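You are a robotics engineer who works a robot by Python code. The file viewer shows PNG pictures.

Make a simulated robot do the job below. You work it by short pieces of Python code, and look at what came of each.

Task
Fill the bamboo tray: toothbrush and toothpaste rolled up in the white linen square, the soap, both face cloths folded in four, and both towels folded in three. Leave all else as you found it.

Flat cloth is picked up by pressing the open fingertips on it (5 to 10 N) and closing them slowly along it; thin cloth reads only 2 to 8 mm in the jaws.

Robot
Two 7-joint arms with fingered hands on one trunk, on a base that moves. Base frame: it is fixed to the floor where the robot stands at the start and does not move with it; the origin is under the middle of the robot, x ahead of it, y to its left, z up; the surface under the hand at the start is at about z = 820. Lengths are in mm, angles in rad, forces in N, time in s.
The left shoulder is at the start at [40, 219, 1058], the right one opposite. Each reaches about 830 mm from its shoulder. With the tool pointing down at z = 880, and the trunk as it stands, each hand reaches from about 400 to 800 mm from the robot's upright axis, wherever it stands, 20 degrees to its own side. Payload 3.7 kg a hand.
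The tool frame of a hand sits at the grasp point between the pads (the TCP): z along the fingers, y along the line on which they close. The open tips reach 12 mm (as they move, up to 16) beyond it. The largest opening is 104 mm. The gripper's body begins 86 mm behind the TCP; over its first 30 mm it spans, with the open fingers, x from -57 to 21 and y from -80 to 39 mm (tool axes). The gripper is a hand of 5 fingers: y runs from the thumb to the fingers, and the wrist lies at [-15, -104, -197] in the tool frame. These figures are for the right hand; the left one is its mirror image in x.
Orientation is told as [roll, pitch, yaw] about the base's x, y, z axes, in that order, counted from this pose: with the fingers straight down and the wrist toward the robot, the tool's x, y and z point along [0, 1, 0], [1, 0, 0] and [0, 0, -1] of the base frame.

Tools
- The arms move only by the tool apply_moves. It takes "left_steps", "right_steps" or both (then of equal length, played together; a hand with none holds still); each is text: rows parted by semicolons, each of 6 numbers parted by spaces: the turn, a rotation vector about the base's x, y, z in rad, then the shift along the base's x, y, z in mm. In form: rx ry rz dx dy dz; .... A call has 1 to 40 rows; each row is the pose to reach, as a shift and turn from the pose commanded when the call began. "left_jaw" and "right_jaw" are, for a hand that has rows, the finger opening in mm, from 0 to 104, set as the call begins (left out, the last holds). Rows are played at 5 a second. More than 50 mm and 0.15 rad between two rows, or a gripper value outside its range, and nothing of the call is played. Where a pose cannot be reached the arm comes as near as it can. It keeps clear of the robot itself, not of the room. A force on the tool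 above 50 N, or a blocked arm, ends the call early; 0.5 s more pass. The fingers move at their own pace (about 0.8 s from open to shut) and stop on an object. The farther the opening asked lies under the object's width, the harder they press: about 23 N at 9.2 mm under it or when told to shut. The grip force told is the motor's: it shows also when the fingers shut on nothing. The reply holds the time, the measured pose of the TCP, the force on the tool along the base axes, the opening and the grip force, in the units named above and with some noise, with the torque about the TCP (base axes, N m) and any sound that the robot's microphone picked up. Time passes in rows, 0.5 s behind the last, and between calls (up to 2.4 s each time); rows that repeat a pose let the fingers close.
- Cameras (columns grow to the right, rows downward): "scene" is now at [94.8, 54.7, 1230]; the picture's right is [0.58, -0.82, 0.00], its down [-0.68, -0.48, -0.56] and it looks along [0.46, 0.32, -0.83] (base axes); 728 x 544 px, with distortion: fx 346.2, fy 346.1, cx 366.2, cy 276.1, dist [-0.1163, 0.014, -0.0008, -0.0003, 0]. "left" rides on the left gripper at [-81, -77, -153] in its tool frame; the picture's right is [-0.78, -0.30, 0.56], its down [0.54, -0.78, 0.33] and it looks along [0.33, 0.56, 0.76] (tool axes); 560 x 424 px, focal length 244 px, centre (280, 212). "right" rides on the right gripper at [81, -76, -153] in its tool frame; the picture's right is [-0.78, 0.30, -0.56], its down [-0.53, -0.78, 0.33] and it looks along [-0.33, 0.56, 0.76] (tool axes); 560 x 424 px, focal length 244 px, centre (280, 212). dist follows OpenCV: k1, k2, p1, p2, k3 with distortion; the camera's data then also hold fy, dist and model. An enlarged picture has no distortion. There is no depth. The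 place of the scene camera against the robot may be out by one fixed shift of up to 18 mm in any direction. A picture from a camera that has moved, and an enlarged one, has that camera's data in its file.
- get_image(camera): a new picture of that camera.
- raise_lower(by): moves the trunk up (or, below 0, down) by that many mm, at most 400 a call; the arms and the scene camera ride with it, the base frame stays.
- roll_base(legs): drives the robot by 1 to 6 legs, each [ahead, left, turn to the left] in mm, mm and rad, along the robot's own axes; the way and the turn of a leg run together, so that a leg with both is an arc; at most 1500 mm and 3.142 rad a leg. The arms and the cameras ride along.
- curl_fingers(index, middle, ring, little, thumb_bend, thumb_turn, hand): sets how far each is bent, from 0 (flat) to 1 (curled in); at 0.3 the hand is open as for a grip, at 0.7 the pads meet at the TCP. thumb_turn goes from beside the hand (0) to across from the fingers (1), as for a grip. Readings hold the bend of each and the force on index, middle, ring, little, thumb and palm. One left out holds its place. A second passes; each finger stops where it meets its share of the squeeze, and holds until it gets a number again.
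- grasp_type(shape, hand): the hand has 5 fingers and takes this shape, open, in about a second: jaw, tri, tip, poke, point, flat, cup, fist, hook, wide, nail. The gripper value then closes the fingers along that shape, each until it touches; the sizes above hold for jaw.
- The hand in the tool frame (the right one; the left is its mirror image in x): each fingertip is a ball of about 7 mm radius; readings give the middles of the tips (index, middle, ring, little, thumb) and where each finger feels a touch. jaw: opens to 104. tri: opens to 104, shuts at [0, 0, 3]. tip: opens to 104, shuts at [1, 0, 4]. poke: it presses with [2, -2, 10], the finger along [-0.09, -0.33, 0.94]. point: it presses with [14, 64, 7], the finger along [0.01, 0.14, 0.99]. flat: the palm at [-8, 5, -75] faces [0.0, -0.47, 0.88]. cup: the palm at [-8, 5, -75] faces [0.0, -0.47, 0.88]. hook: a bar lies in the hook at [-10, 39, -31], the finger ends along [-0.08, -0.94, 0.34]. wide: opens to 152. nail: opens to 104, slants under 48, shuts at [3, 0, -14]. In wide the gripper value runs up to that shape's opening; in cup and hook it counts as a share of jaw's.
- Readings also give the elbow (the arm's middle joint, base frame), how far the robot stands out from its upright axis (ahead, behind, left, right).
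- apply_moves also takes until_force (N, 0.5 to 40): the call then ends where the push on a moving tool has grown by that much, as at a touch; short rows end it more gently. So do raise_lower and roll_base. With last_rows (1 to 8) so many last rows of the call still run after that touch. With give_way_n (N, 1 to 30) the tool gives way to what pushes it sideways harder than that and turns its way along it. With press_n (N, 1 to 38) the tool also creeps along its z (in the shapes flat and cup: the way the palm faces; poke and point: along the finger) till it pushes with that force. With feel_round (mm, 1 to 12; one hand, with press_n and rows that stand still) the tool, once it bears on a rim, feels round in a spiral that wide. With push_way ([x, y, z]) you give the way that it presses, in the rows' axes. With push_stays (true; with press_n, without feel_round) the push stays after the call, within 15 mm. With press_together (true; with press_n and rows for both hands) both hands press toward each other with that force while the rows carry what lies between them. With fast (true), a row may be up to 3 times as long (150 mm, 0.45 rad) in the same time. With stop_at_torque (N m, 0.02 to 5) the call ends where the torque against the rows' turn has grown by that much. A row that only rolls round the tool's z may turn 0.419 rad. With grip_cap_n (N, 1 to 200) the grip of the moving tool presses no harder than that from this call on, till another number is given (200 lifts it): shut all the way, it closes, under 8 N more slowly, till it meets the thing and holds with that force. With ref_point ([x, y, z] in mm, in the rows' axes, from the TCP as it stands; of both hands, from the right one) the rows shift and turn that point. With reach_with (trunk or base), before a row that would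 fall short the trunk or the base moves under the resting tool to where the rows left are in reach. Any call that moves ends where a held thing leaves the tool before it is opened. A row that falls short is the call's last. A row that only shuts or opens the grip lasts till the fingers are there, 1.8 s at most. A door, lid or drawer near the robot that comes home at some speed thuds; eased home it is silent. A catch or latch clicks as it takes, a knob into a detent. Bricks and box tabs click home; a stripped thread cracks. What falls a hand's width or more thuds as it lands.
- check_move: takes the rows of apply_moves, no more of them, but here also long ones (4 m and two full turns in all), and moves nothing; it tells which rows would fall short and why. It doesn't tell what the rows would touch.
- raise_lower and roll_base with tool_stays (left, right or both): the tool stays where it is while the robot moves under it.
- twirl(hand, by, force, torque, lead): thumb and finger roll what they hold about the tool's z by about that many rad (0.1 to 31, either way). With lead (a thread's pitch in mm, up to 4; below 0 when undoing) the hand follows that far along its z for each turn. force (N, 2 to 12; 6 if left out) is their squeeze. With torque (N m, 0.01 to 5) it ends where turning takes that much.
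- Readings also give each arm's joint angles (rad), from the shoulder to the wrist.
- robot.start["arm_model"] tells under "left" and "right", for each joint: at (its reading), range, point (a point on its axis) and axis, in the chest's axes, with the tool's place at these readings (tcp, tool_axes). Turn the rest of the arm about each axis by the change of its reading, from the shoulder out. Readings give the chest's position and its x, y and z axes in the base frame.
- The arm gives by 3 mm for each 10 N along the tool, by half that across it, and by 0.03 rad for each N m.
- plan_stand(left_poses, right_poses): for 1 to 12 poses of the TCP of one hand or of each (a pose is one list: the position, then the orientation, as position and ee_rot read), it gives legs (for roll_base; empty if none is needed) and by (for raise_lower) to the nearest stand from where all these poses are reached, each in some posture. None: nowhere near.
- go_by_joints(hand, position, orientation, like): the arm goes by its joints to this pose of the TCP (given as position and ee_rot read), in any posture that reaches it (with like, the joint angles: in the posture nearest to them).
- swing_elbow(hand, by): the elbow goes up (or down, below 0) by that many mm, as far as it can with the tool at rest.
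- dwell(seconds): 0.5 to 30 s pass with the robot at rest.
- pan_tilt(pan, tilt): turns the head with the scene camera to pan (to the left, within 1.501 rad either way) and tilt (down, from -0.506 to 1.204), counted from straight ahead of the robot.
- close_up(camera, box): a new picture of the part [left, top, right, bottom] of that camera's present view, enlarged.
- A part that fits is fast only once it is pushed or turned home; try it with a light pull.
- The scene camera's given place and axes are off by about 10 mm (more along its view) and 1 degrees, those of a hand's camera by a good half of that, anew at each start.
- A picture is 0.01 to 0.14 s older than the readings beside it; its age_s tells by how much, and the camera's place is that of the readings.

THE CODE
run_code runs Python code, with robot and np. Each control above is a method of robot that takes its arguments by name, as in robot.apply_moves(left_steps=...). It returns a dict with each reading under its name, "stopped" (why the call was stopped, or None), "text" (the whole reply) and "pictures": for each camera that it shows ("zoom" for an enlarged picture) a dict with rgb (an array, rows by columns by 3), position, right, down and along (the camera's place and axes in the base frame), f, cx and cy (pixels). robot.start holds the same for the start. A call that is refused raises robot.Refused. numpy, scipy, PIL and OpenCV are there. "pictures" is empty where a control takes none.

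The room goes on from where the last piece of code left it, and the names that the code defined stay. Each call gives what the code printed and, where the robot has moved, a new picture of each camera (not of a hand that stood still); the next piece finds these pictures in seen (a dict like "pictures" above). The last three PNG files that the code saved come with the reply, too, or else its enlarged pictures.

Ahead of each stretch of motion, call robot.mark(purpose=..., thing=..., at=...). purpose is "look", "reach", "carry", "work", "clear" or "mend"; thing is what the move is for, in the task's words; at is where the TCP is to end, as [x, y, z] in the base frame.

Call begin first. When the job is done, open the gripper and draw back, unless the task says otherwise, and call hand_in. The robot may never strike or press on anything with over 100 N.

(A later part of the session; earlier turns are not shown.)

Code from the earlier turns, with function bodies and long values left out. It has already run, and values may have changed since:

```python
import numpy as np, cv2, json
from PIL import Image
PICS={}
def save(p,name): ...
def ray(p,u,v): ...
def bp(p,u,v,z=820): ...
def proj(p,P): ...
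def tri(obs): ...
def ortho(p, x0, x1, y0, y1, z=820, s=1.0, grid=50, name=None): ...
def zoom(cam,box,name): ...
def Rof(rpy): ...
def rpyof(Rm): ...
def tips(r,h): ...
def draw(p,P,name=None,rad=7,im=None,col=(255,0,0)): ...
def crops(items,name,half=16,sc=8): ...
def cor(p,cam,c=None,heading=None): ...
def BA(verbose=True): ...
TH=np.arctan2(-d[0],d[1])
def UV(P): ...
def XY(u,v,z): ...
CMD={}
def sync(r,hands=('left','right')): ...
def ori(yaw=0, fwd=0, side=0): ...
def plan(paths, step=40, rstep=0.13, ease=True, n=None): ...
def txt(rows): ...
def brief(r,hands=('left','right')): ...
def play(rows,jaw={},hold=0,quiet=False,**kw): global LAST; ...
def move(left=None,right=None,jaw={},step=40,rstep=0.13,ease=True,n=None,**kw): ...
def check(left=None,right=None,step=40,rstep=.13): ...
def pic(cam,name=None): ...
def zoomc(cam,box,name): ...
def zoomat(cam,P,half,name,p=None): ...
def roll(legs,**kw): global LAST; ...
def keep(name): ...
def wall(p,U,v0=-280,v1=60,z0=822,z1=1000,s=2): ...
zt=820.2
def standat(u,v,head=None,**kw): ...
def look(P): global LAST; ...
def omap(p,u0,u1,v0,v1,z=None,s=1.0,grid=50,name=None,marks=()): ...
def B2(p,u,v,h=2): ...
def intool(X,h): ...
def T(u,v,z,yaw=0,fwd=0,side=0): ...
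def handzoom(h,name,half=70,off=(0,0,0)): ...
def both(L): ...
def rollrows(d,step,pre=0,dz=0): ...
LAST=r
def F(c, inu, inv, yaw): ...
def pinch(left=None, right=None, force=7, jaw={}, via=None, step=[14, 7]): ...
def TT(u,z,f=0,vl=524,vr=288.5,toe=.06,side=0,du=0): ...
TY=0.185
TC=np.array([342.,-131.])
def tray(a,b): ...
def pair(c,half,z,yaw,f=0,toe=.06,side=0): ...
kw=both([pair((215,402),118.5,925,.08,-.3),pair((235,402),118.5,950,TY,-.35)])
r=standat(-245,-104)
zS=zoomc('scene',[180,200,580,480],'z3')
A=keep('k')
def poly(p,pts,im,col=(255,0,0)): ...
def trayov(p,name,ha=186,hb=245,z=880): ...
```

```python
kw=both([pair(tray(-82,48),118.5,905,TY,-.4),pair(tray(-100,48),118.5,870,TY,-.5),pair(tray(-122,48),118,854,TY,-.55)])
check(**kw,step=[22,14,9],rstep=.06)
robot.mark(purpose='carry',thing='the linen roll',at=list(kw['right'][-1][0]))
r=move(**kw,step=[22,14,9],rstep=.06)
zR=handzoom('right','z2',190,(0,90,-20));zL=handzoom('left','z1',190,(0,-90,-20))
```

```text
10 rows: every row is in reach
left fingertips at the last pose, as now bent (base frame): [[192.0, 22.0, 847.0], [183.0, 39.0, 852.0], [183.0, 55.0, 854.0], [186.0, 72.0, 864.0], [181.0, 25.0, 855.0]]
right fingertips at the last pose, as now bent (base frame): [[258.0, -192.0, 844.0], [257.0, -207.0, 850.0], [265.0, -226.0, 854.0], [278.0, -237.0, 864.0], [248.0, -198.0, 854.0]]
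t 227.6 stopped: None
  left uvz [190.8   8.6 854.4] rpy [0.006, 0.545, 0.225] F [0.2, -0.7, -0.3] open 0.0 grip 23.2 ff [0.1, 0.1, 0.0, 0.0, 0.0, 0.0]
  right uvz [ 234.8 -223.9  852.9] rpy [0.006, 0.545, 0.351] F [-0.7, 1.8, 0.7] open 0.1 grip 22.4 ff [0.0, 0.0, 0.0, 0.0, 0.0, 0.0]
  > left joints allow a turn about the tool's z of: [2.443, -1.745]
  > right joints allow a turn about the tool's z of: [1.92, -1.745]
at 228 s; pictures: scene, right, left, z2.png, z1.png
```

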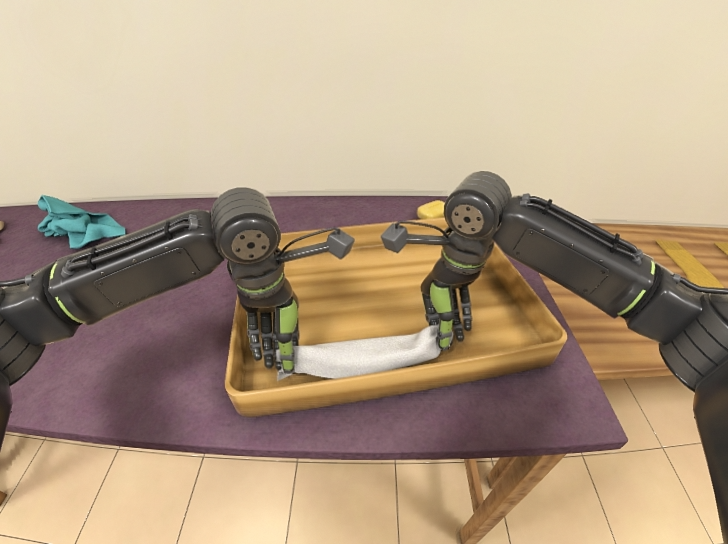

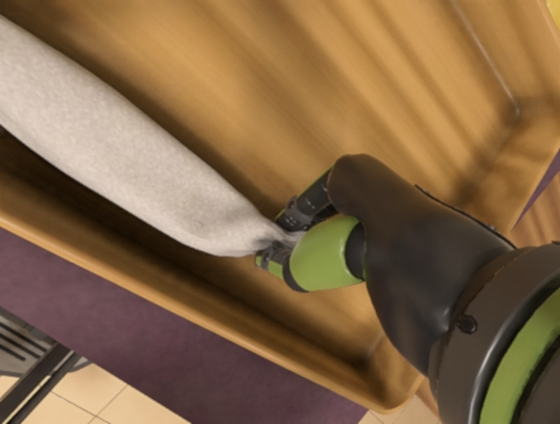

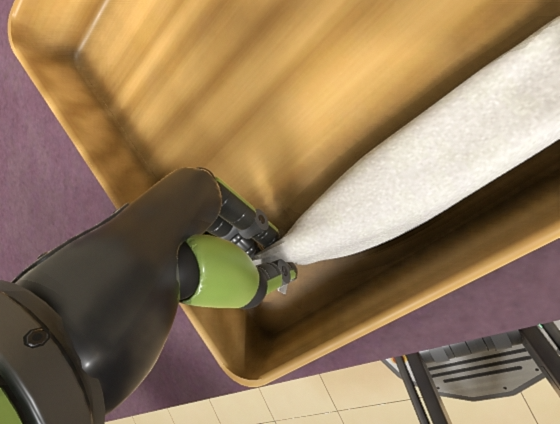

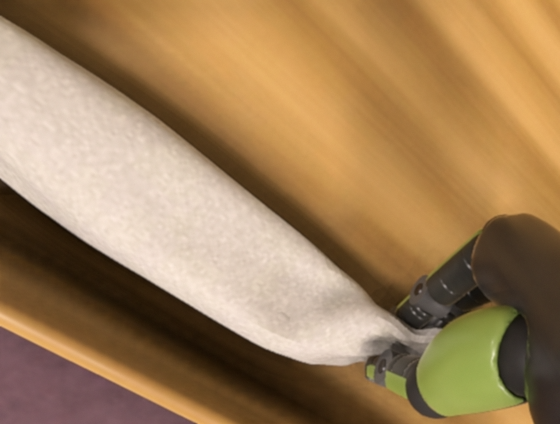

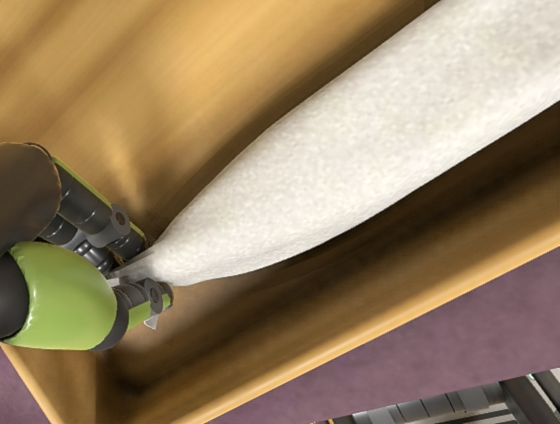

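```python
r=move(**both([pair(tray(-128,48),117,851,TY,-.55)]),n=2,ease=False,quiet=True)
robot.mark(purpose='clear',thing='the linen roll',at=list(XY(300,-230,950)))
r=move(**both([pair(tray(-128,48),117,853.5,TY,-.53)]),jaw={'left':28,'right':28},n=1,hold=2)
r=move(**both([pair(tray(-108,48),119,885,TY,-.5),pair(tray(-85,48),135,940,TY,-.35)]),step=[12,25]);sync(r)
zS=zoomc('scene',[240,290,480,440],'z3');zR=zoomat('right',XY(*tray(-130,0),840),170,'z2');zL=zoomat('left',XY(*tray(-130,100),840),170,'z1')
```

```text
t 229.5 stopped: None
  left uvz [185.9   8.2 853.8] rpy [0.006, 0.53, 0.223] F [-0.9, 0.6, -0.4] open 28.7 grip 0.1 ff [0.0, 0.1, 0.0, 0.0, 0.1, 0.0]
  right uvz [ 228.7 -224.8  852.7] rpy [0.001, 0.53, 0.347] F [-0.3, 0.1, -0.3] open 28.1 grip 0.0 ff [0.1, 0.0, 0.0, 0.0, 0.1, 0.1]
  > left joints allow a turn about the tool's z of: [2.443, -1.92]
  > right joints allow a turn about the tool's z of: [1.92, -1.745]
t 231.4 stopped: None
  left uvz [222.7  33.4 939.1] rpy [-0.001, 0.348, 0.222] F [0.0, 0.4, 1.0] open 29.1 grip 0.0 ff [0.1, 0.0, 0.0, 0.0, 0.0, 0.0]
  right uvz [ 276.4 -234.6  939.9] rpy [-0.003, 0.351, 0.349] F [-0.2, -0.3, 0.2] open 28.9 grip 0.1 ff [0.1, 0.0, 0.0, 0.1, 0.0, 0.1]
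  > left joints allow a turn about the tool's z of: [2.443, -1.745]
  > right joints allow a turn about the tool's z of: [1.92, -1.745]
at 231 s; pictures: scene, right, left, z3.png, z2.png, z1.png
```

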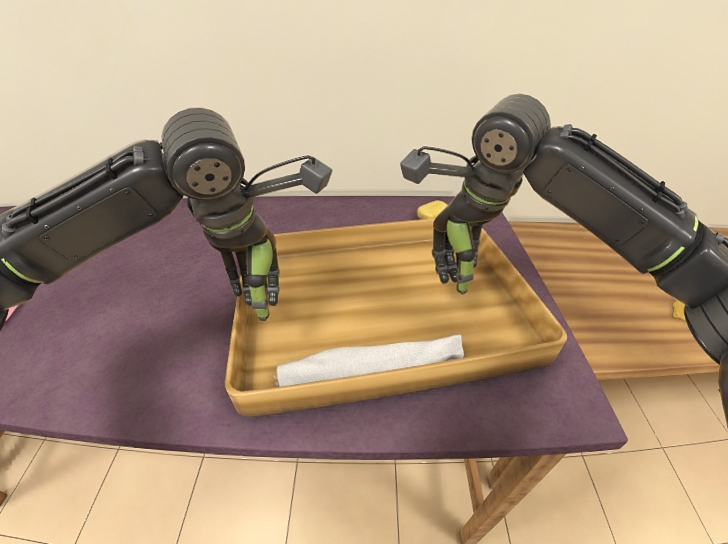

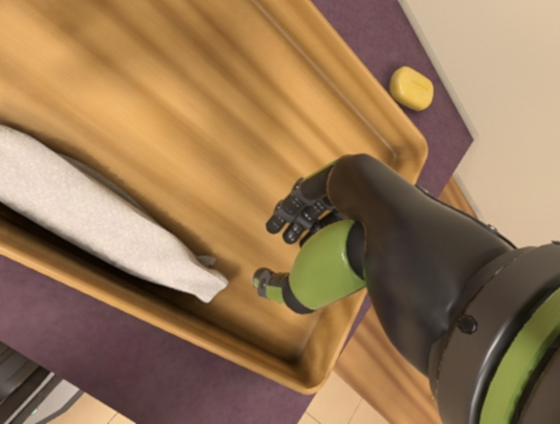

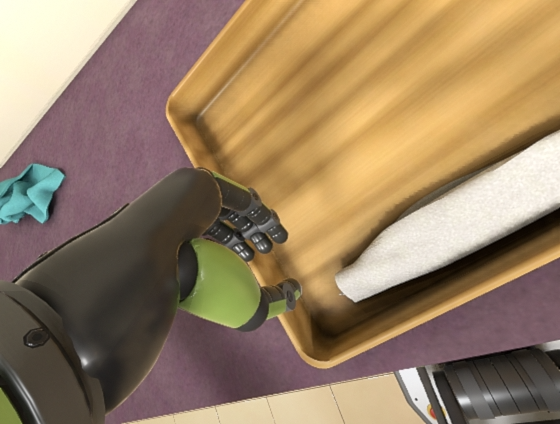

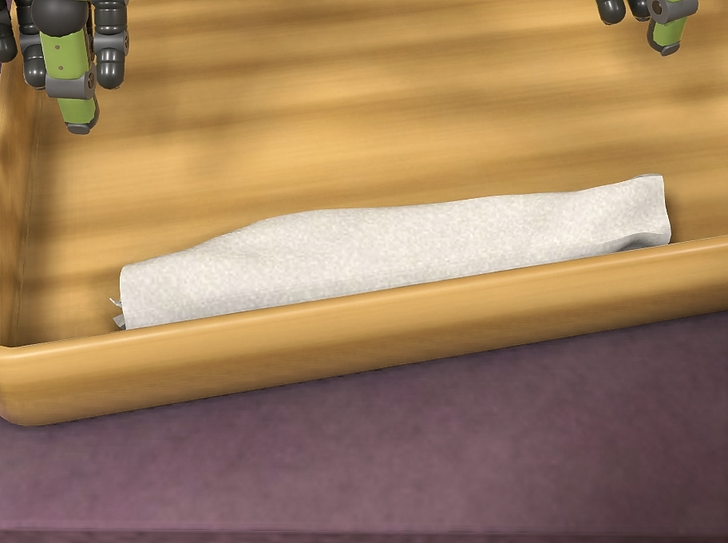

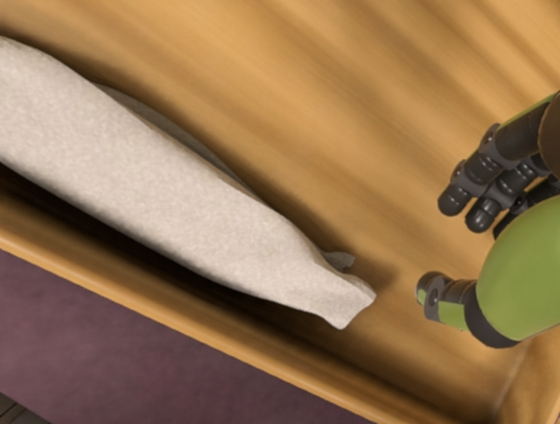

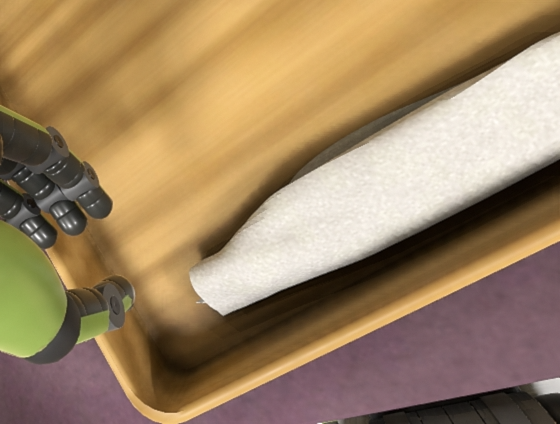

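```python
A=keep('l')
print('leg foot',UV(bp(A['scene'],462,532,z=0)),UV(bp(A['scene'],475,541,z=0)),'table end',UV(bp(A['scene'],628,440,z=zt)))
print(LAST['stands out'])
Bc={k:cor(PICS['b_'+k],k) for k in('right','scene')};Dc={k:cor(PICS['d_'+k],k) for k in('right','scene')}
a=omap(Bc['right'],600,760,-350,-190,z=zt+14,s=3,grid=20);b=omap(Dc['right'],600,760,-350,-190,z=zt+14,s=3,grid=20)
zR=zoomat('right',XY(672,-267,835),40,'z2');c=omap(zR,600,760,-350,-190,z=zt+14,s=3,grid=20)
Image.fromarray(np.hstack([a,b,c])).save('o1.png')
```

```text
leg foot [ 154.7 -409.1    0. ] [ 126.8 -446.1    0. ] table end [  77.8 -466.4  820.2]
[588.0, 400.0, 465.0, 449.0]
at 231 s; pictures: z2.png, o1.png
```

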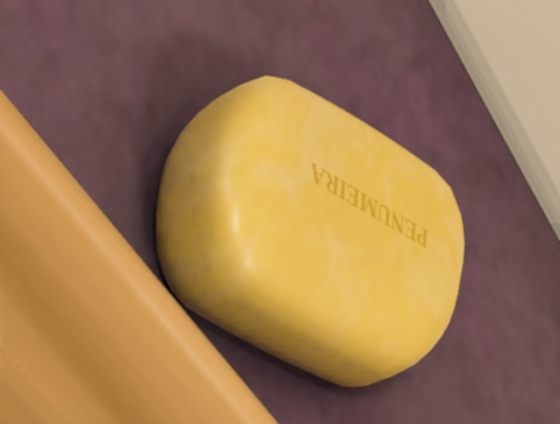

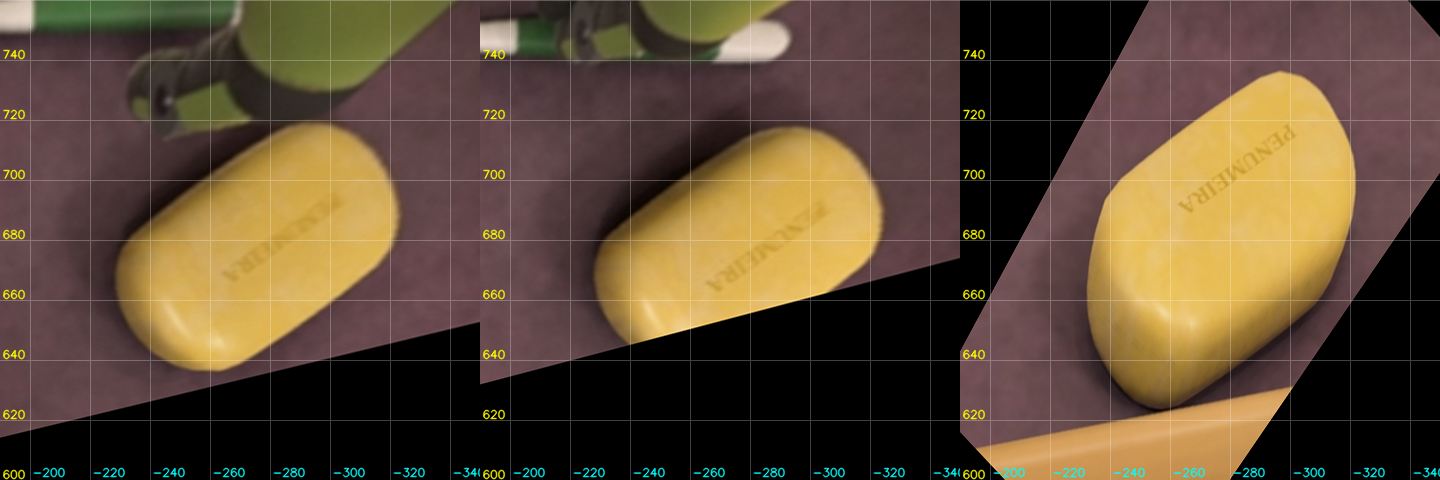

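```python
robot.mark(purpose='reach',thing='soap',at=list(XY(678,-276,837)))
kw=dict(left=[T(230,120,1000,0,0)],right=[T(310,-350,1000,.45,0)])
check(**kw,step=35)
r=move(**kw,jaw={'right':84},step=35,quiet=True)
r=standat(-18,-30,TH+.1);brief(r)
check(right=[T(660,-282,900,.585),T(678,-276,870,.585),T(678,-276,837,.585)])
```

```text
5 rows: every row is in reach
left fingertips at the last pose, as now bent (base frame): [[240.0, 138.0, 997.0], [238.0, 155.0, 997.0], [236.0, 172.0, 1001.0], [237.0, 186.0, 1014.0], [196.0, 140.0, 998.0]]
right fingertips at the last pose, as now bent (base frame): [[357.0, -300.0, 995.0], [366.0, -315.0, 995.0], [374.0, -328.0, 999.0], [384.0, -341.0, 1011.0], [323.0, -328.0, 996.0]]
base [-17.3, -32.4, 0.198] None
stand uv [-20.5 -30.5] 0.09718512830508377
t 240.3 stopped: None
  left uvz [ 430.4  230.9 1001.5] rpy [-0.001, 0.005, 0.2] F [-0.3, 0.1, 0.0] open 29.1 grip 0.0 ff [0.0, 0.0, 0.0, 0.1, 0.0, 0.1]
  right uvz [ 549.7 -227.1  999.1] rpy [0.002, -0.004, 0.641] F [-0.4, 0.5, 1.1] open 84.1 grip 0.1 ff [0.0, 0.0, 0.0, 0.1, 0.0, 0.0]
7 rows: every row is in reach
right fingertips at the last pose, as now bent (base frame): [[737.0, -171.0, 833.0], [748.0, -184.0, 833.0], [759.0, -196.0, 837.0], [769.0, -208.0, 853.0], [664.0, -238.0, 833.0]]
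at 240 s; pictures: scene, right, left
```

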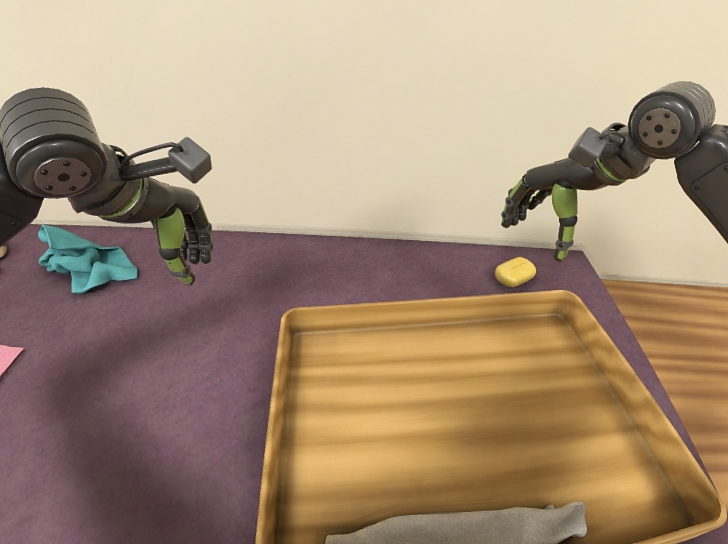

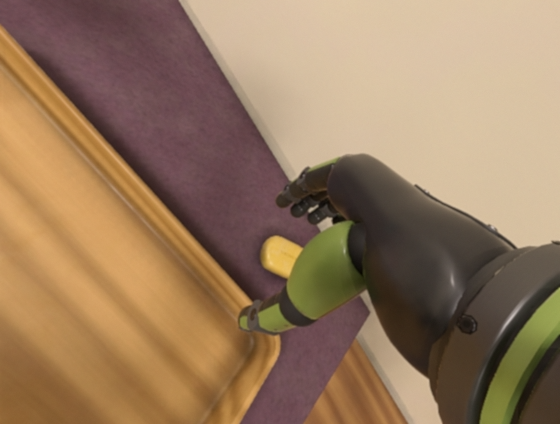

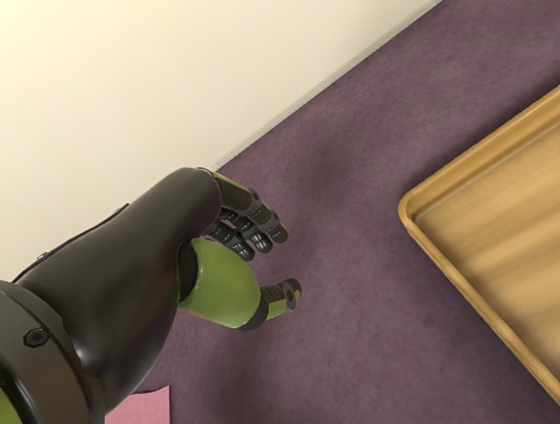

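```python
sp=np.array([678,-276.])+3*np.array([-np.sin(.585),np.cos(.585)])
r=move(right=[T(655,-268,915,.585),T(*sp,872,.585),T(*sp,837,.585)],step=[38,25,12])
r=move(right=[(None,None)],jaw={'right':0},grip_cap_n=12,hold=1);print(r['right_fingertips'])
```

```text
t 242.6 stopped: None
  right uvz [ 677.3 -273.2  837.3] rpy [0.0, 0.003, 0.683] F [-0.4, 0.2, -0.8] open 84.1 grip 0.1 ff [0.0, 0.0, 0.0, 0.1, 0.1, 0.0]
  > right joints allow a turn about the tool's z of: [1.92, -0.349]
t 244.5 stopped: None
  right uvz [ 677.4 -273.4  836.9] rpy [0.0, 0.003, 0.683] F [-1.0, -0.4, -0.2] open 50.4 grip 12.2 ff [4.3, 3.0, 0.2, 0.0, 7.6, 0.0]
  > right_touch: [[6.2, 27.8, 3.7], [-11.2, 27.4, 4.7], -, -, [-0.3, -29.4, 2.3]]
  > right joints allow a turn about the tool's z of: [1.92, -0.349]
[[5.3, 31.7, 4.2], [-11.0, 32.3, 4.3], [-27.3, 30.9, -0.4], [-43.4, 43.2, -12.6], [-0.5, -33.8, 3.2]]
at 245 s; pictures: scene, right
```

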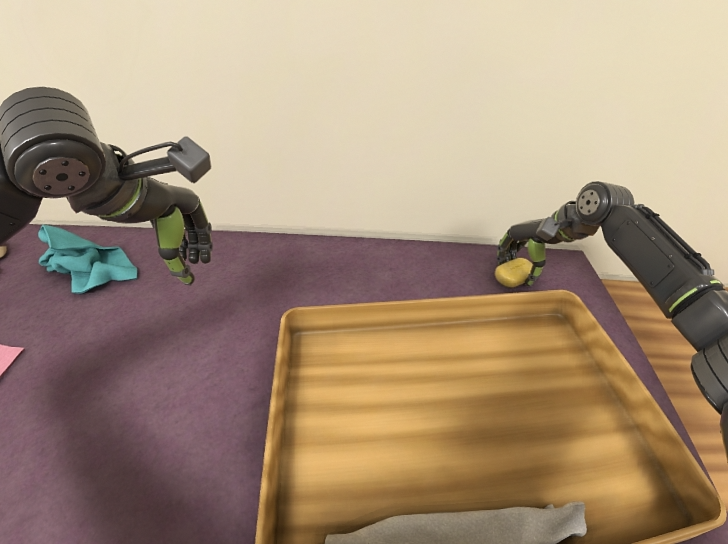

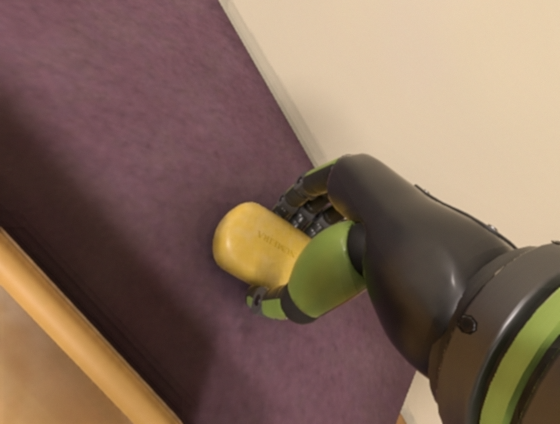

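```python
dst=tray(102,-166)
robot.mark(purpose='carry',thing='soap',at=list(XY(*dst,845)))
r=move(right=[T(676,-273,870,.585),T(640,-273,925,.5),T(540,-274,930,.3),T(*dst,895,TY),T(*dst,856,TY)],step=[14,30,38,35,20],quiet=True)
r=move(right=[T(*dst,838,TY)],step=5,ease=False,until_force=3)
```

```text
t 249.1 stopped: stopped in row 4 (right hand): the force on the tool changed by as much as was asked; the commanded pose now lies on the row's line, as far along as the tool got
  right uvz [ 472.8 -276.1  840.9] rpy [0.002, 0.005, 0.286] F [0.4, -0.2, -1.6] open 48.0 grip 11.7 ff [6.1, 3.8, 1.7, 0.1, 11.6, 0.0]
  > right_touch: [[6.0, 26.5, 4.6], [-10.9, 25.7, 5.0], [-25.4, 23.8, -0.3], -, [0.4, -29.0, 2.3]]
  > right joints allow a turn about the tool's z of: [2.269, -3.491]
  > stopped in row 4 (right hand): the force on the tool changed by as much as was asked; the commanded pose now lies on the row's line, as far along as the tool got
at 249 s; pictures: scene, right
```

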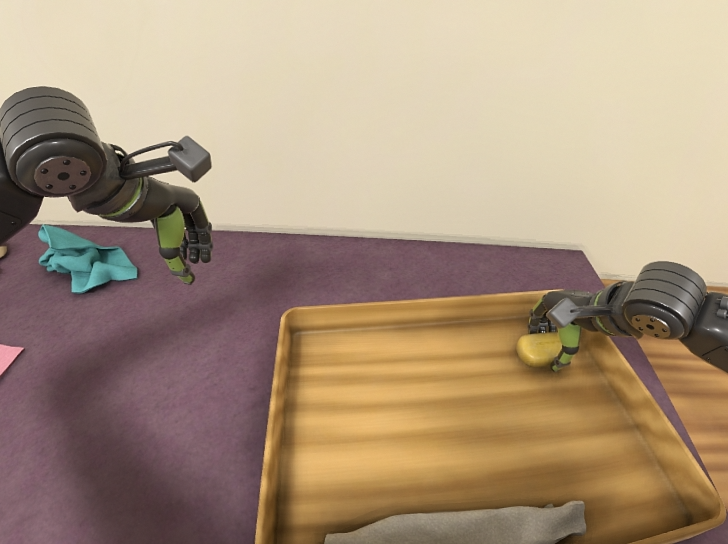

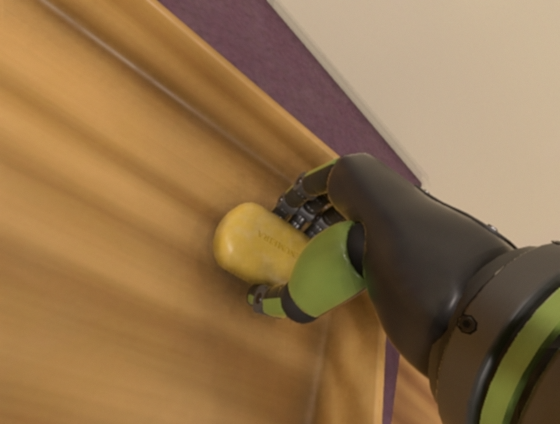

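```python
robot.mark(purpose='clear',thing='soap',at=list(XY(440,-230,1000)))
r=move(right=[T(*dst,840,TY)],jaw={'right':62},n=1,hold=1,quiet=True)
r=move(right=[T(*dst,880,TY),T(465,-260,940,.15),T(455,-220,1000,.1)],step=[18,30,38],quiet=True,grip_cap_n=200)
pz=zoomat('scene',XY(*tray(102,-166),838),70,'z1')
robot.mark(purpose='reach',thing='pink face cloth',at=list(XY(130,630,900)))
r=roll([[-200,0,0],[-60,800,-0.097]]);x,y,h=r['robot x, y, heading'];print(UV(np.array([x,y,0])),h-TH);brief(r)
```

```text
base [-391.5, 704.5, 0.103] None
[-318.6  740.3    0. ] 0.0021851283050837583
t 263.9 stopped: None
  left uvz [ 154.1  957.9 1001.1] rpy [0.0, 0.005, 0.102] F [-0.6, -0.2, -0.4] open 29.1 grip 0.0 ff [0.0, 0.0, 0.1, 0.0, 0.0, 0.0]
  right uvz [ 135.2  506.9 1000.1] rpy [0.001, -0.006, 0.102] F [-0.2, -0.6, 0.0] open 62.5 grip 0.1 ff [0.1, 0.0, 0.0, 0.0, 0.1, 0.0]
at 264 s; pictures: scene, right, left, z1.png
```

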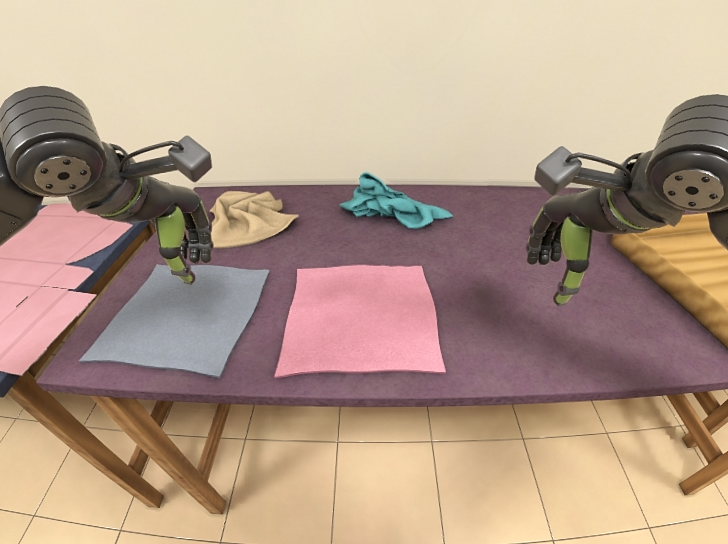

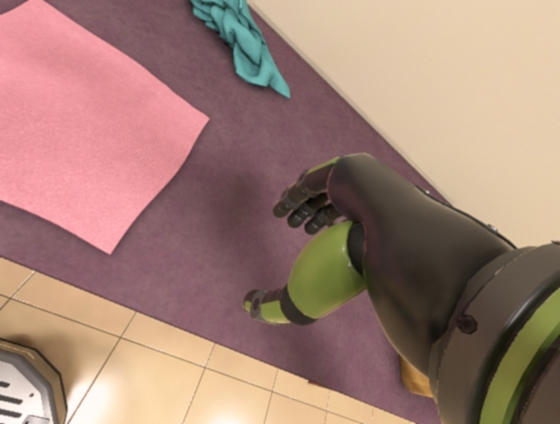

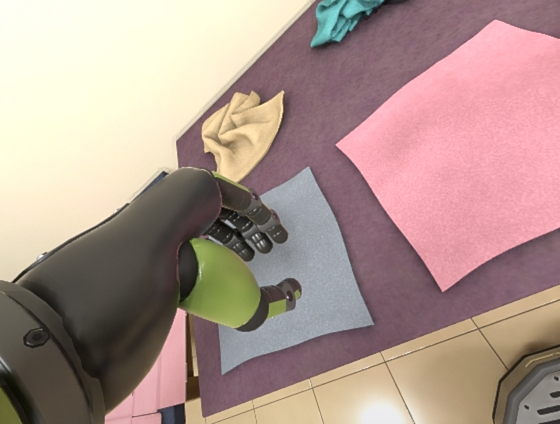

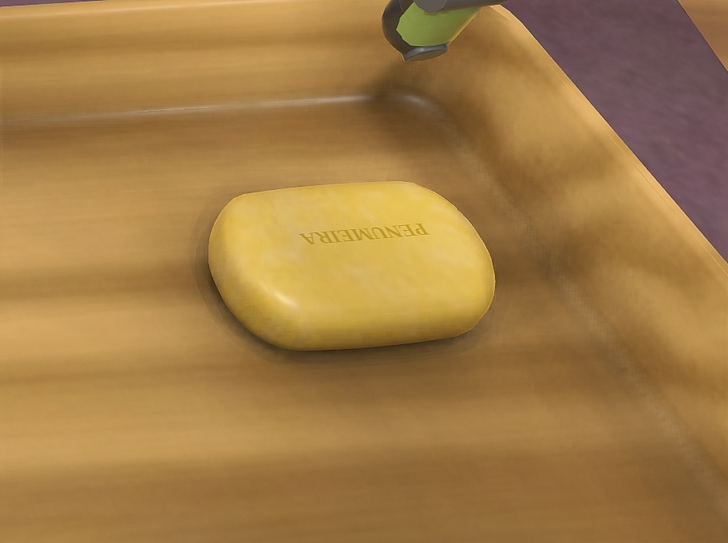

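```python
A=keep('m')
zS=zoomc('scene',[255,240,475,405],'z3');omap(zS,80,420,580,920,z=zt+4,s=2.5,grid=20,name='o1')
for n,o in [('FL',[('scene',298,268),('right',42,0),('left',336,145)]),('FR',[('scene',422,266),('right',210,119),('left',495,20)]),('NL',[('scene',275,376),('left',443,291)]),('NR',[('scene',445,372),('right',111,254)])]:
    print(n,[B2(A[c],u,v,4) for c,u,v in o],UV(tri([(A[c],u,v) for c,u,v in o])[0]))
z1=zoomc('scene',[325,150,465,255],'z1');z2=zoomc('scene',[190,165,320,262],'z2')
```

```text
FL [array([372.7, 877.5, 824.2]), array([370.8, 873. , 824.2]), array([367.3, 879.4, 824.2])] [375.6 878.7 818.8]
FR [array([380.4, 618.9, 824.2]), array([380.2, 618.7, 824.2]), array([379.9, 618.9, 824.2])] [380.1 618.8 824.2]
NL [array([108.5, 872. , 824.2]), array([106.4, 872.6, 824.2])] [106.6 872.  826.4]
NR [array([117.2, 614.6, 824.2]), array([117.3, 613.5, 824.2])] [117.8 613.9 822.9]
at 264 s; pictures: o1.png, z1.png, z2.png
```

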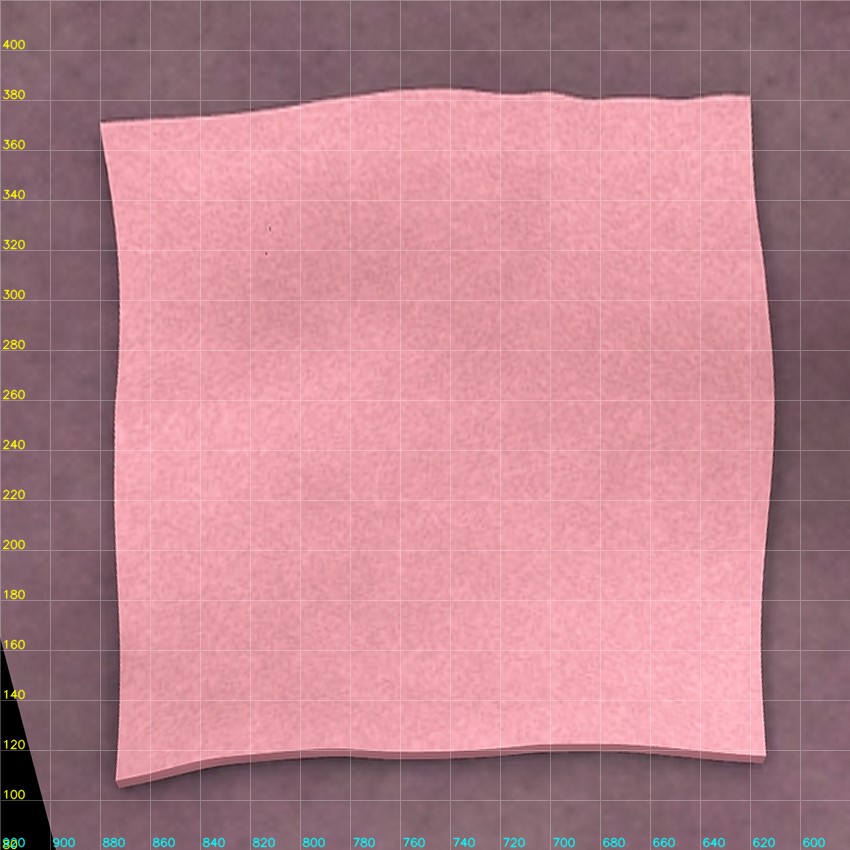

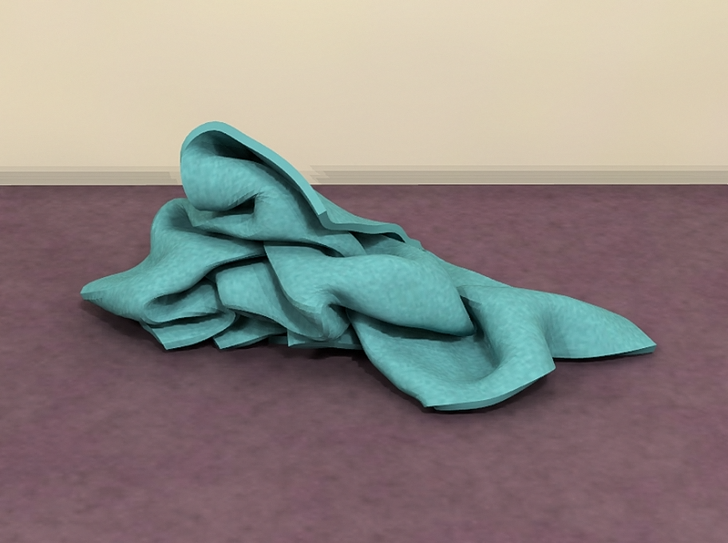

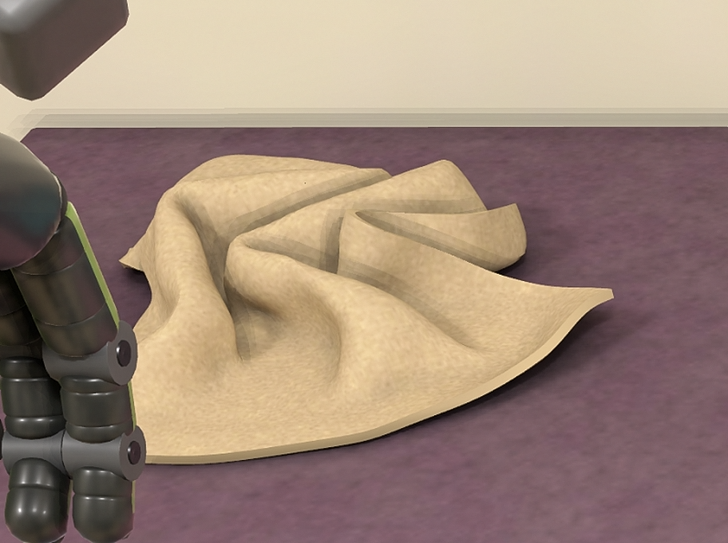

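```python
def pinch(left=None,right=None,force=7,jaw={},step=[14,7],up=14,close=0,verbose=True):
    kw={}
    for h,a in(('left',left),('right',right)):
        if a: u,v,z,y,f=a[:5];s=a[5] if len(a)>5 else 0;kw[h]=[T(u,v,z+up,y,f,s),T(u,v,z,y,f,s)]
    r=move(**kw,jaw=jaw,step=step,quiet=True)
    return squeeze(list(kw),force,close)
def squeeze(hs,force=7,close=0,pre=2):
    still={h:[(None,None)] for h in hs}
    r=move(**still,hold=pre,press_n=force,quiet=True)
    print({h:(UV(np.array(r[h+'_position'])),r[h+'_ft_force'][2]) for h in hs})
    n=int(np.ceil(max(r[h+'_opening'] for h in hs)/5.0))+1
    r=move(**still,hold=n-1,press_n=force,jaw={h:close for h in hs})
    for h in hs:
        print(r[h+'_fingertips'][0],r[h+'_fingertips'][1],r[h+'_fingertips'][4])
        CMD[h]=(CMD[h][0]+CMD[h][1][:,2]*3.0,CMD[h][1])
    return r
robot.mark(purpose='reach',thing='pink face cloth',at=list(XY(250.5,631,836)))
kw=dict(left=[T(215,880,920,-.04),T(242.5,854,862,-.06)],right=[T(220,600,920,.1),T(250.5,631,862,.13)])
check(**kw)
r=move(**kw,jaw={'left':44,'right':44},step=[40,28],quiet=True,grip_cap_n=200)
r=pinch(left=(242.5,854,836.5,-.06,0),right=(250.5,631,836.5,.13,0))
robot.mark(purpose='work',thing='fold the pink face cloth in half',at=list(XY(190,631,850)))
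r=move(left=[T(242.5,854,866,-.06)],right=[T(250.5,631,866,.13)],step=10,ease=False);sync(r)
zS=zoomc('scene',[255,240,475,405],'z3');zL=handzoom('left','z1',130);zR=handzoom('right','z2',130)
```

```text
7 rows: every row is in reach
left fingertips at the last pose, as now bent (base frame): [[176.0, 870.0, 859.0], [175.0, 887.0, 859.0], [174.0, 904.0, 863.0], [176.0, 918.0, 876.0], [133.0, 874.0, 860.0]]
right fingertips at the last pose, as now bent (base frame): [[221.0, 668.0, 858.0], [225.0, 652.0, 858.0], [230.0, 636.0, 862.0], [235.0, 621.0, 874.0], [148.0, 645.0, 859.0]]
{'left': (array([241.3, 855.1, 833.8]), 6.1), 'right': (array([250.9, 632. , 833.5]), 7.3)}
t 270.8 stopped: None
  left uvz [241.5 855.8 835.6] rpy [-0.004, -0.003, 0.035] F [-0.4, -0.2, 5.7] open 0.2 grip 22.9 ff [0.0, 0.1, 0.0, 0.1, 0.0, 0.0]
  right uvz [250.9 632.7 835.3] rpy [-0.002, -0.004, 0.234] F [-0.3, 0.9, 7.6] open 0.0 grip 23.4 ff [0.0, 0.0, 0.0, 0.1, 0.0, 0.0]
  > left joints allow a turn about the tool's z of: [2.269, -2.269]
  > right joints allow a turn about the tool's z of: [2.269, -2.094]
[-6.9, 5.5, 4.1] [10.8, 5.5, 4.1] [0.4, -10.8, 3.2]
[7.3, 2.6, 3.6] [-11.4, 0.8, 5.6] [-0.3, -13.6, 3.5]
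t 272.2 stopped: None
  left uvz [242.8 853.6 864.3] rpy [0.007, 0.0, 0.048] F [0.1, 0.1, 0.1] open 0.2 grip 23.1 ff [0.0, 0.1, 0.0, 0.0, 0.0, 0.1]
  right uvz [250.1 630.  863.3] rpy [0.002, 0.009, 0.234] F [0.5, 0.4, 0.7] open 0.0 grip 23.1 ff [0.0, 0.0, 0.1, 0.2, 0.1, 0.0]
  > left joints allow a turn about the tool's z of: [2.269, -2.269]
  > right joints allow a turn about the tool's z of: [2.269, -2.094]
at 272 s; pictures: scene, right, left, z3.png, z1.png, z2.png
```

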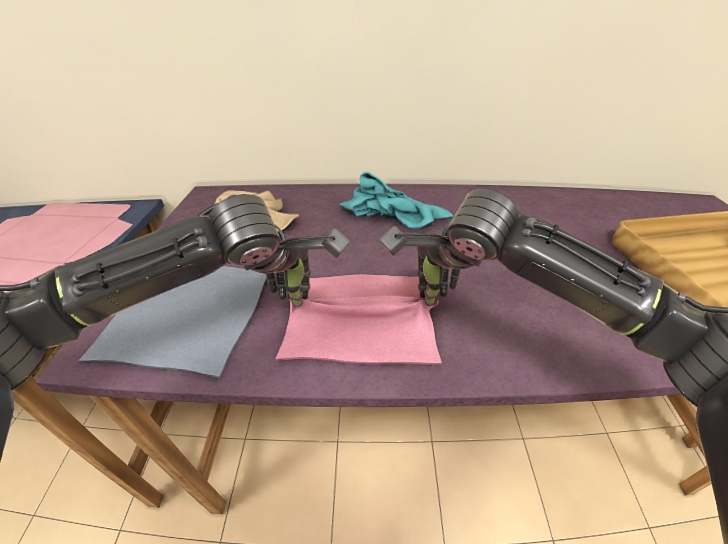

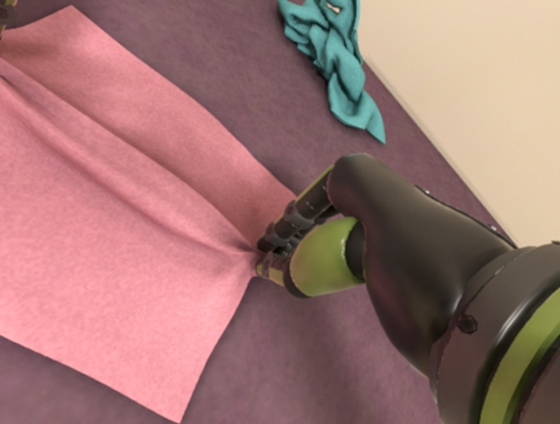

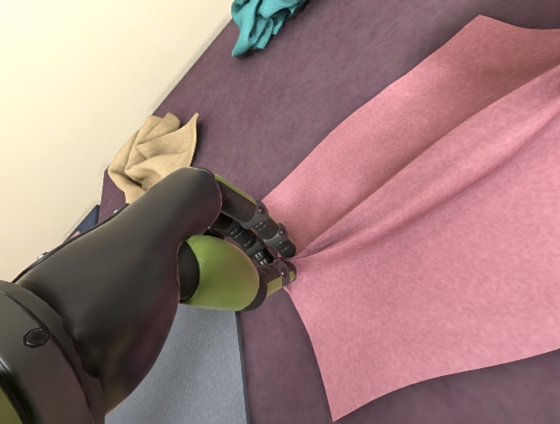

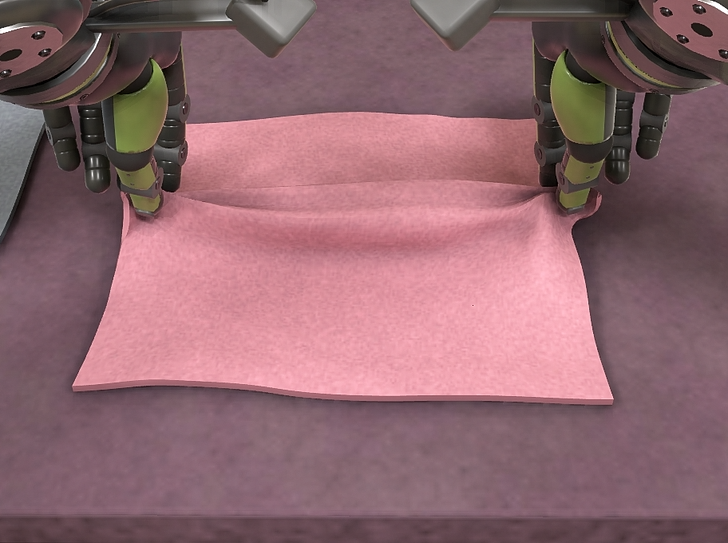

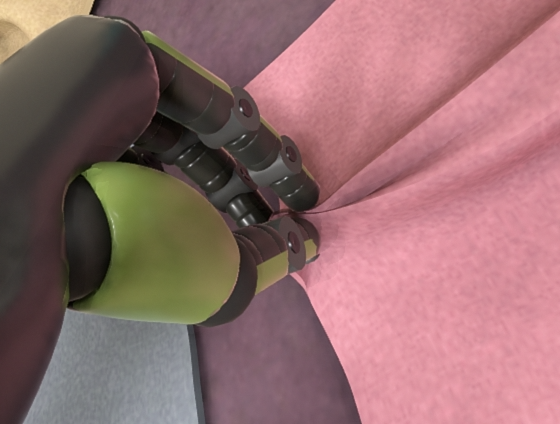

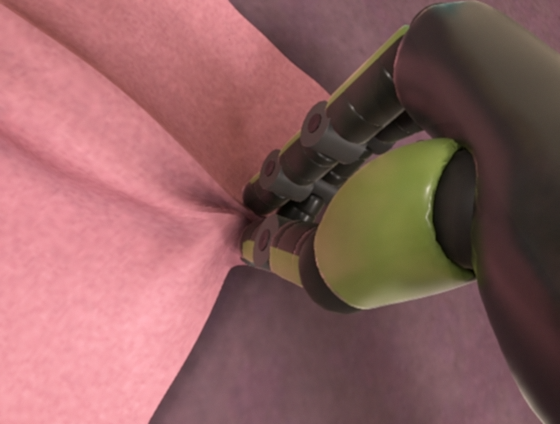

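```python
kw=both([pair((250,742),114,915,.02,0,.08),pair((262,742),114.5,962,0,0,.08)])
r=move(**kw,step=18)
zS=zoomc('scene',[255,200,475,365],'z3');zL=handzoom('left','z1',190,(0,-70,-60));zR=handzoom('right','z2',190,(0,70,-60))
```

```text
t 274.1 stopped: None
  left uvz [261.1 855.7 963. ] rpy [-0.008, 0.004, 0.022] F [0.6, -1.5, -0.5] open 0.2 grip 22.9 ff [0.0, 0.0, 0.1, 0.1, 0.0, 0.0]
  right uvz [261.9 629.3 963.9] rpy [-0.001, -0.005, 0.178] F [0.3, 1.1, -0.5] open 0.0 grip 23.2 ff [0.1, 0.1, 0.0, 0.0, 0.0, 0.0]
  > left joints allow a turn about the tool's z of: [1.92, -1.92]
  > right joints allow a turn about the tool's z of: [1.92, -1.92]
at 275 s; pictures: scene, right, left, z3.png, z1.png, z2.png
```

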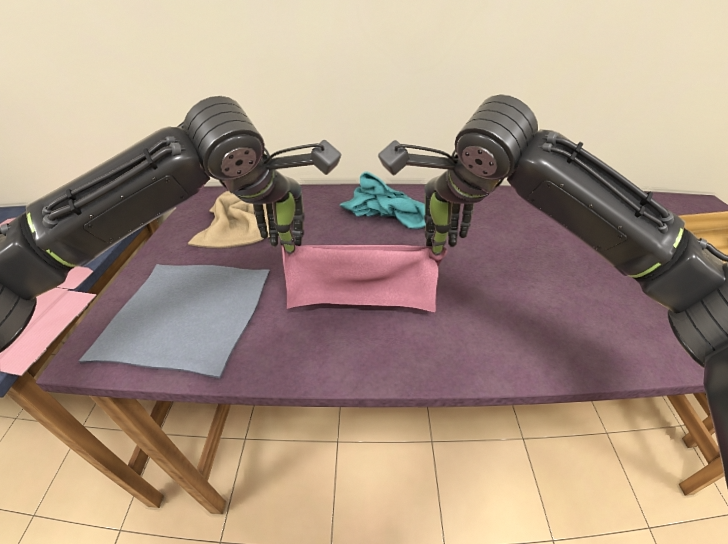

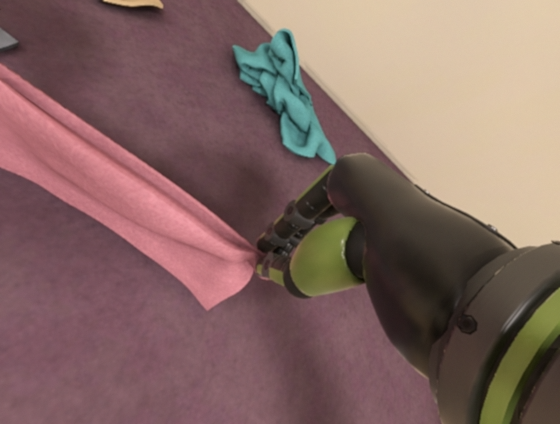

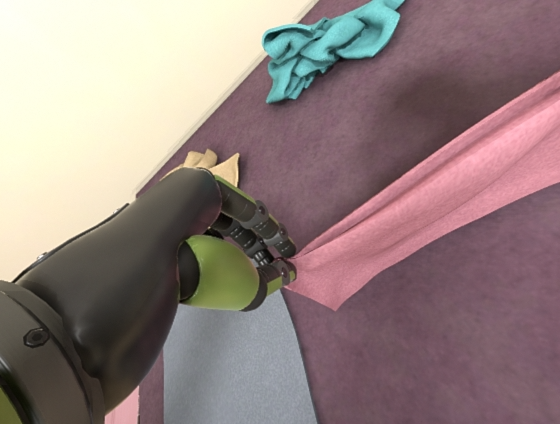

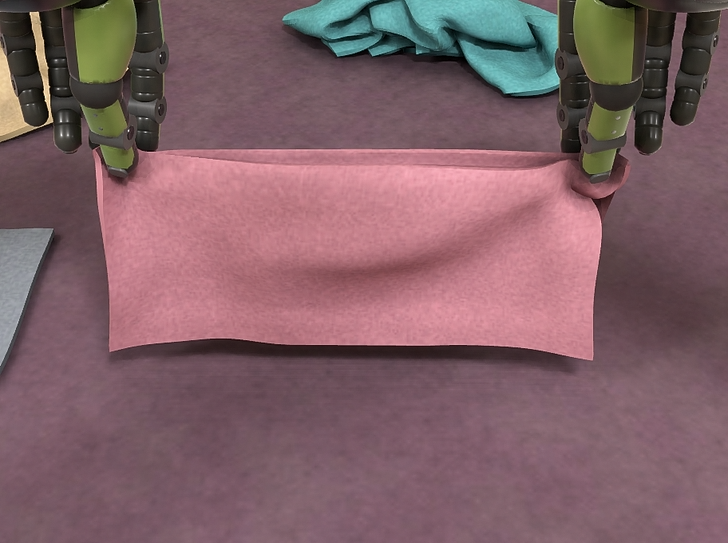

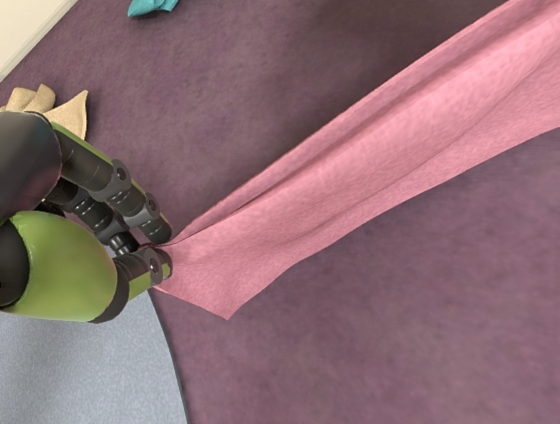

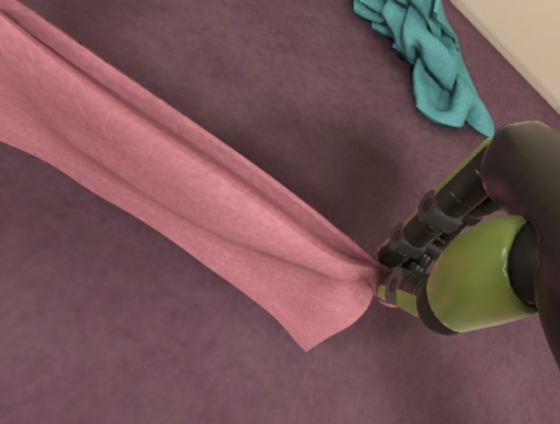

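```python
print(UV(tri([(zS,110,351),(zL,229,320)])[0]),UV(tri([(zS,593,359),(zR,307,350)])[0]))
def laypath(c0,d,half,H,yaw,f0,f1,zend,toe=.08,extra=25):
    # hanging at c0 (u,v), height H; lay it down moving along d (unit, uv)
    L=H-zt;c0=np.array(c0,float);d=np.array(d,float)
    return [pair(c0+d*s*(L+extra),half,zend+(H-zend)*k,yaw,f0+(f1-f0)*s**.8,toe) for s,k in[(.2,.84),(.48,.5),(.76,.19),(1,0)]]
W=[pair((312,742),114.5,958,0,0.05,.08)]+laypath((318,742),(-1,0),114.5,945,0,0.05,.55,846)
kw=both(W);check(**kw,step=20,rstep=.1)
```

```text
[234.9 873.2 846.5] [224.6 619.4 852.1]
13 rows: every row is in reach
left fingertips at the last pose, as now bent (base frame): [[89.0, 861.0, 847.0], [87.0, 881.0, 846.0], [81.0, 897.0, 846.0], [76.0, 911.0, 858.0], [75.0, 868.0, 839.0]]
right fingertips at the last pose, as now bent (base frame): [[108.0, 650.0, 845.0], [110.0, 634.0, 843.0], [109.0, 614.0, 845.0], [107.0, 598.0, 858.0], [95.0, 640.0, 836.0]]
at 276 s; pictures: scene
```

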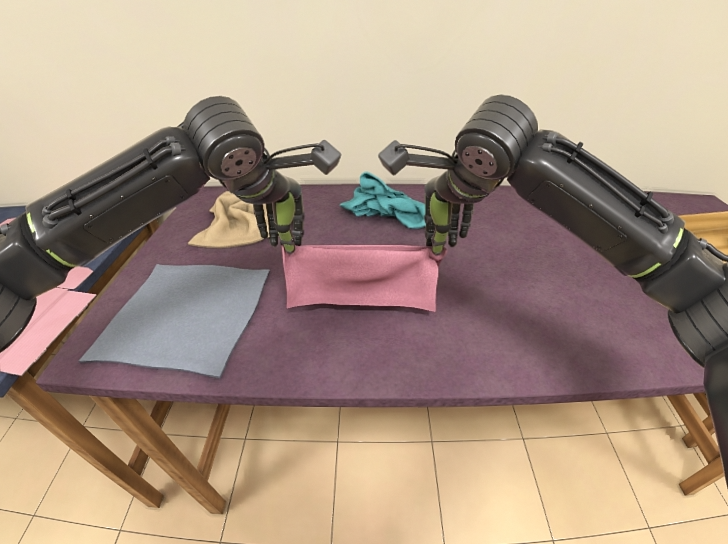

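```python
def PP(u,z,f,v=742,half=114.5,yaw=0,toe=.08): return pair((u,v),half,z,yaw,f,toe)
kw=both([PP(345,958,.45),PP(325,937,.5),PP(283,921,.52),PP(238,894,.55),PP(198,865,.58),PP(172,846,.6)])
check(**kw,step=20,rstep=.1)
r=move(**kw,step=20,rstep=.1)
zS=zoomc('scene',[255,240,475,405],'z3');zL=handzoom('left','z1',190,(50,-70,-10));zR=handzoom('right','z2',190,(50,70,-10))
```

```text
16 rows: every row is in reach
left fingertips at the last pose, as now bent (base frame): [[93.0, 861.0, 847.0], [91.0, 881.0, 846.0], [85.0, 897.0, 846.0], [79.0, 911.0, 857.0], [79.0, 868.0, 839.0]]
right fingertips at the last pose, as now bent (base frame): [[111.0, 650.0, 845.0], [114.0, 634.0, 843.0], [113.0, 615.0, 845.0], [110.0, 598.0, 858.0], [100.0, 641.0, 836.0]]
t 279.7 stopped: None
  left uvz [172.2 856.5 846.1] rpy [-0.003, -0.598, 0.018] F [0.6, -0.3, 0.1] open 0.2 grip 22.8 ff [0.0, 0.0, 0.0, 0.0, 0.0, 0.1]
  right uvz [173.2 627.8 846.9] rpy [0.001, -0.605, 0.174] F [0.3, 0.9, -0.4] open 0.0 grip 23.0 ff [0.1, 0.0, 0.0, 0.0, 0.0, 0.0]
  > left joints allow a turn about the tool's z of: [1.396, -1.396]
  > right joints allow a turn about the tool's z of: [1.396, -1.396]
at 280 s; pictures: scene, right, left, z3.png, z1.png, z2.png
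```

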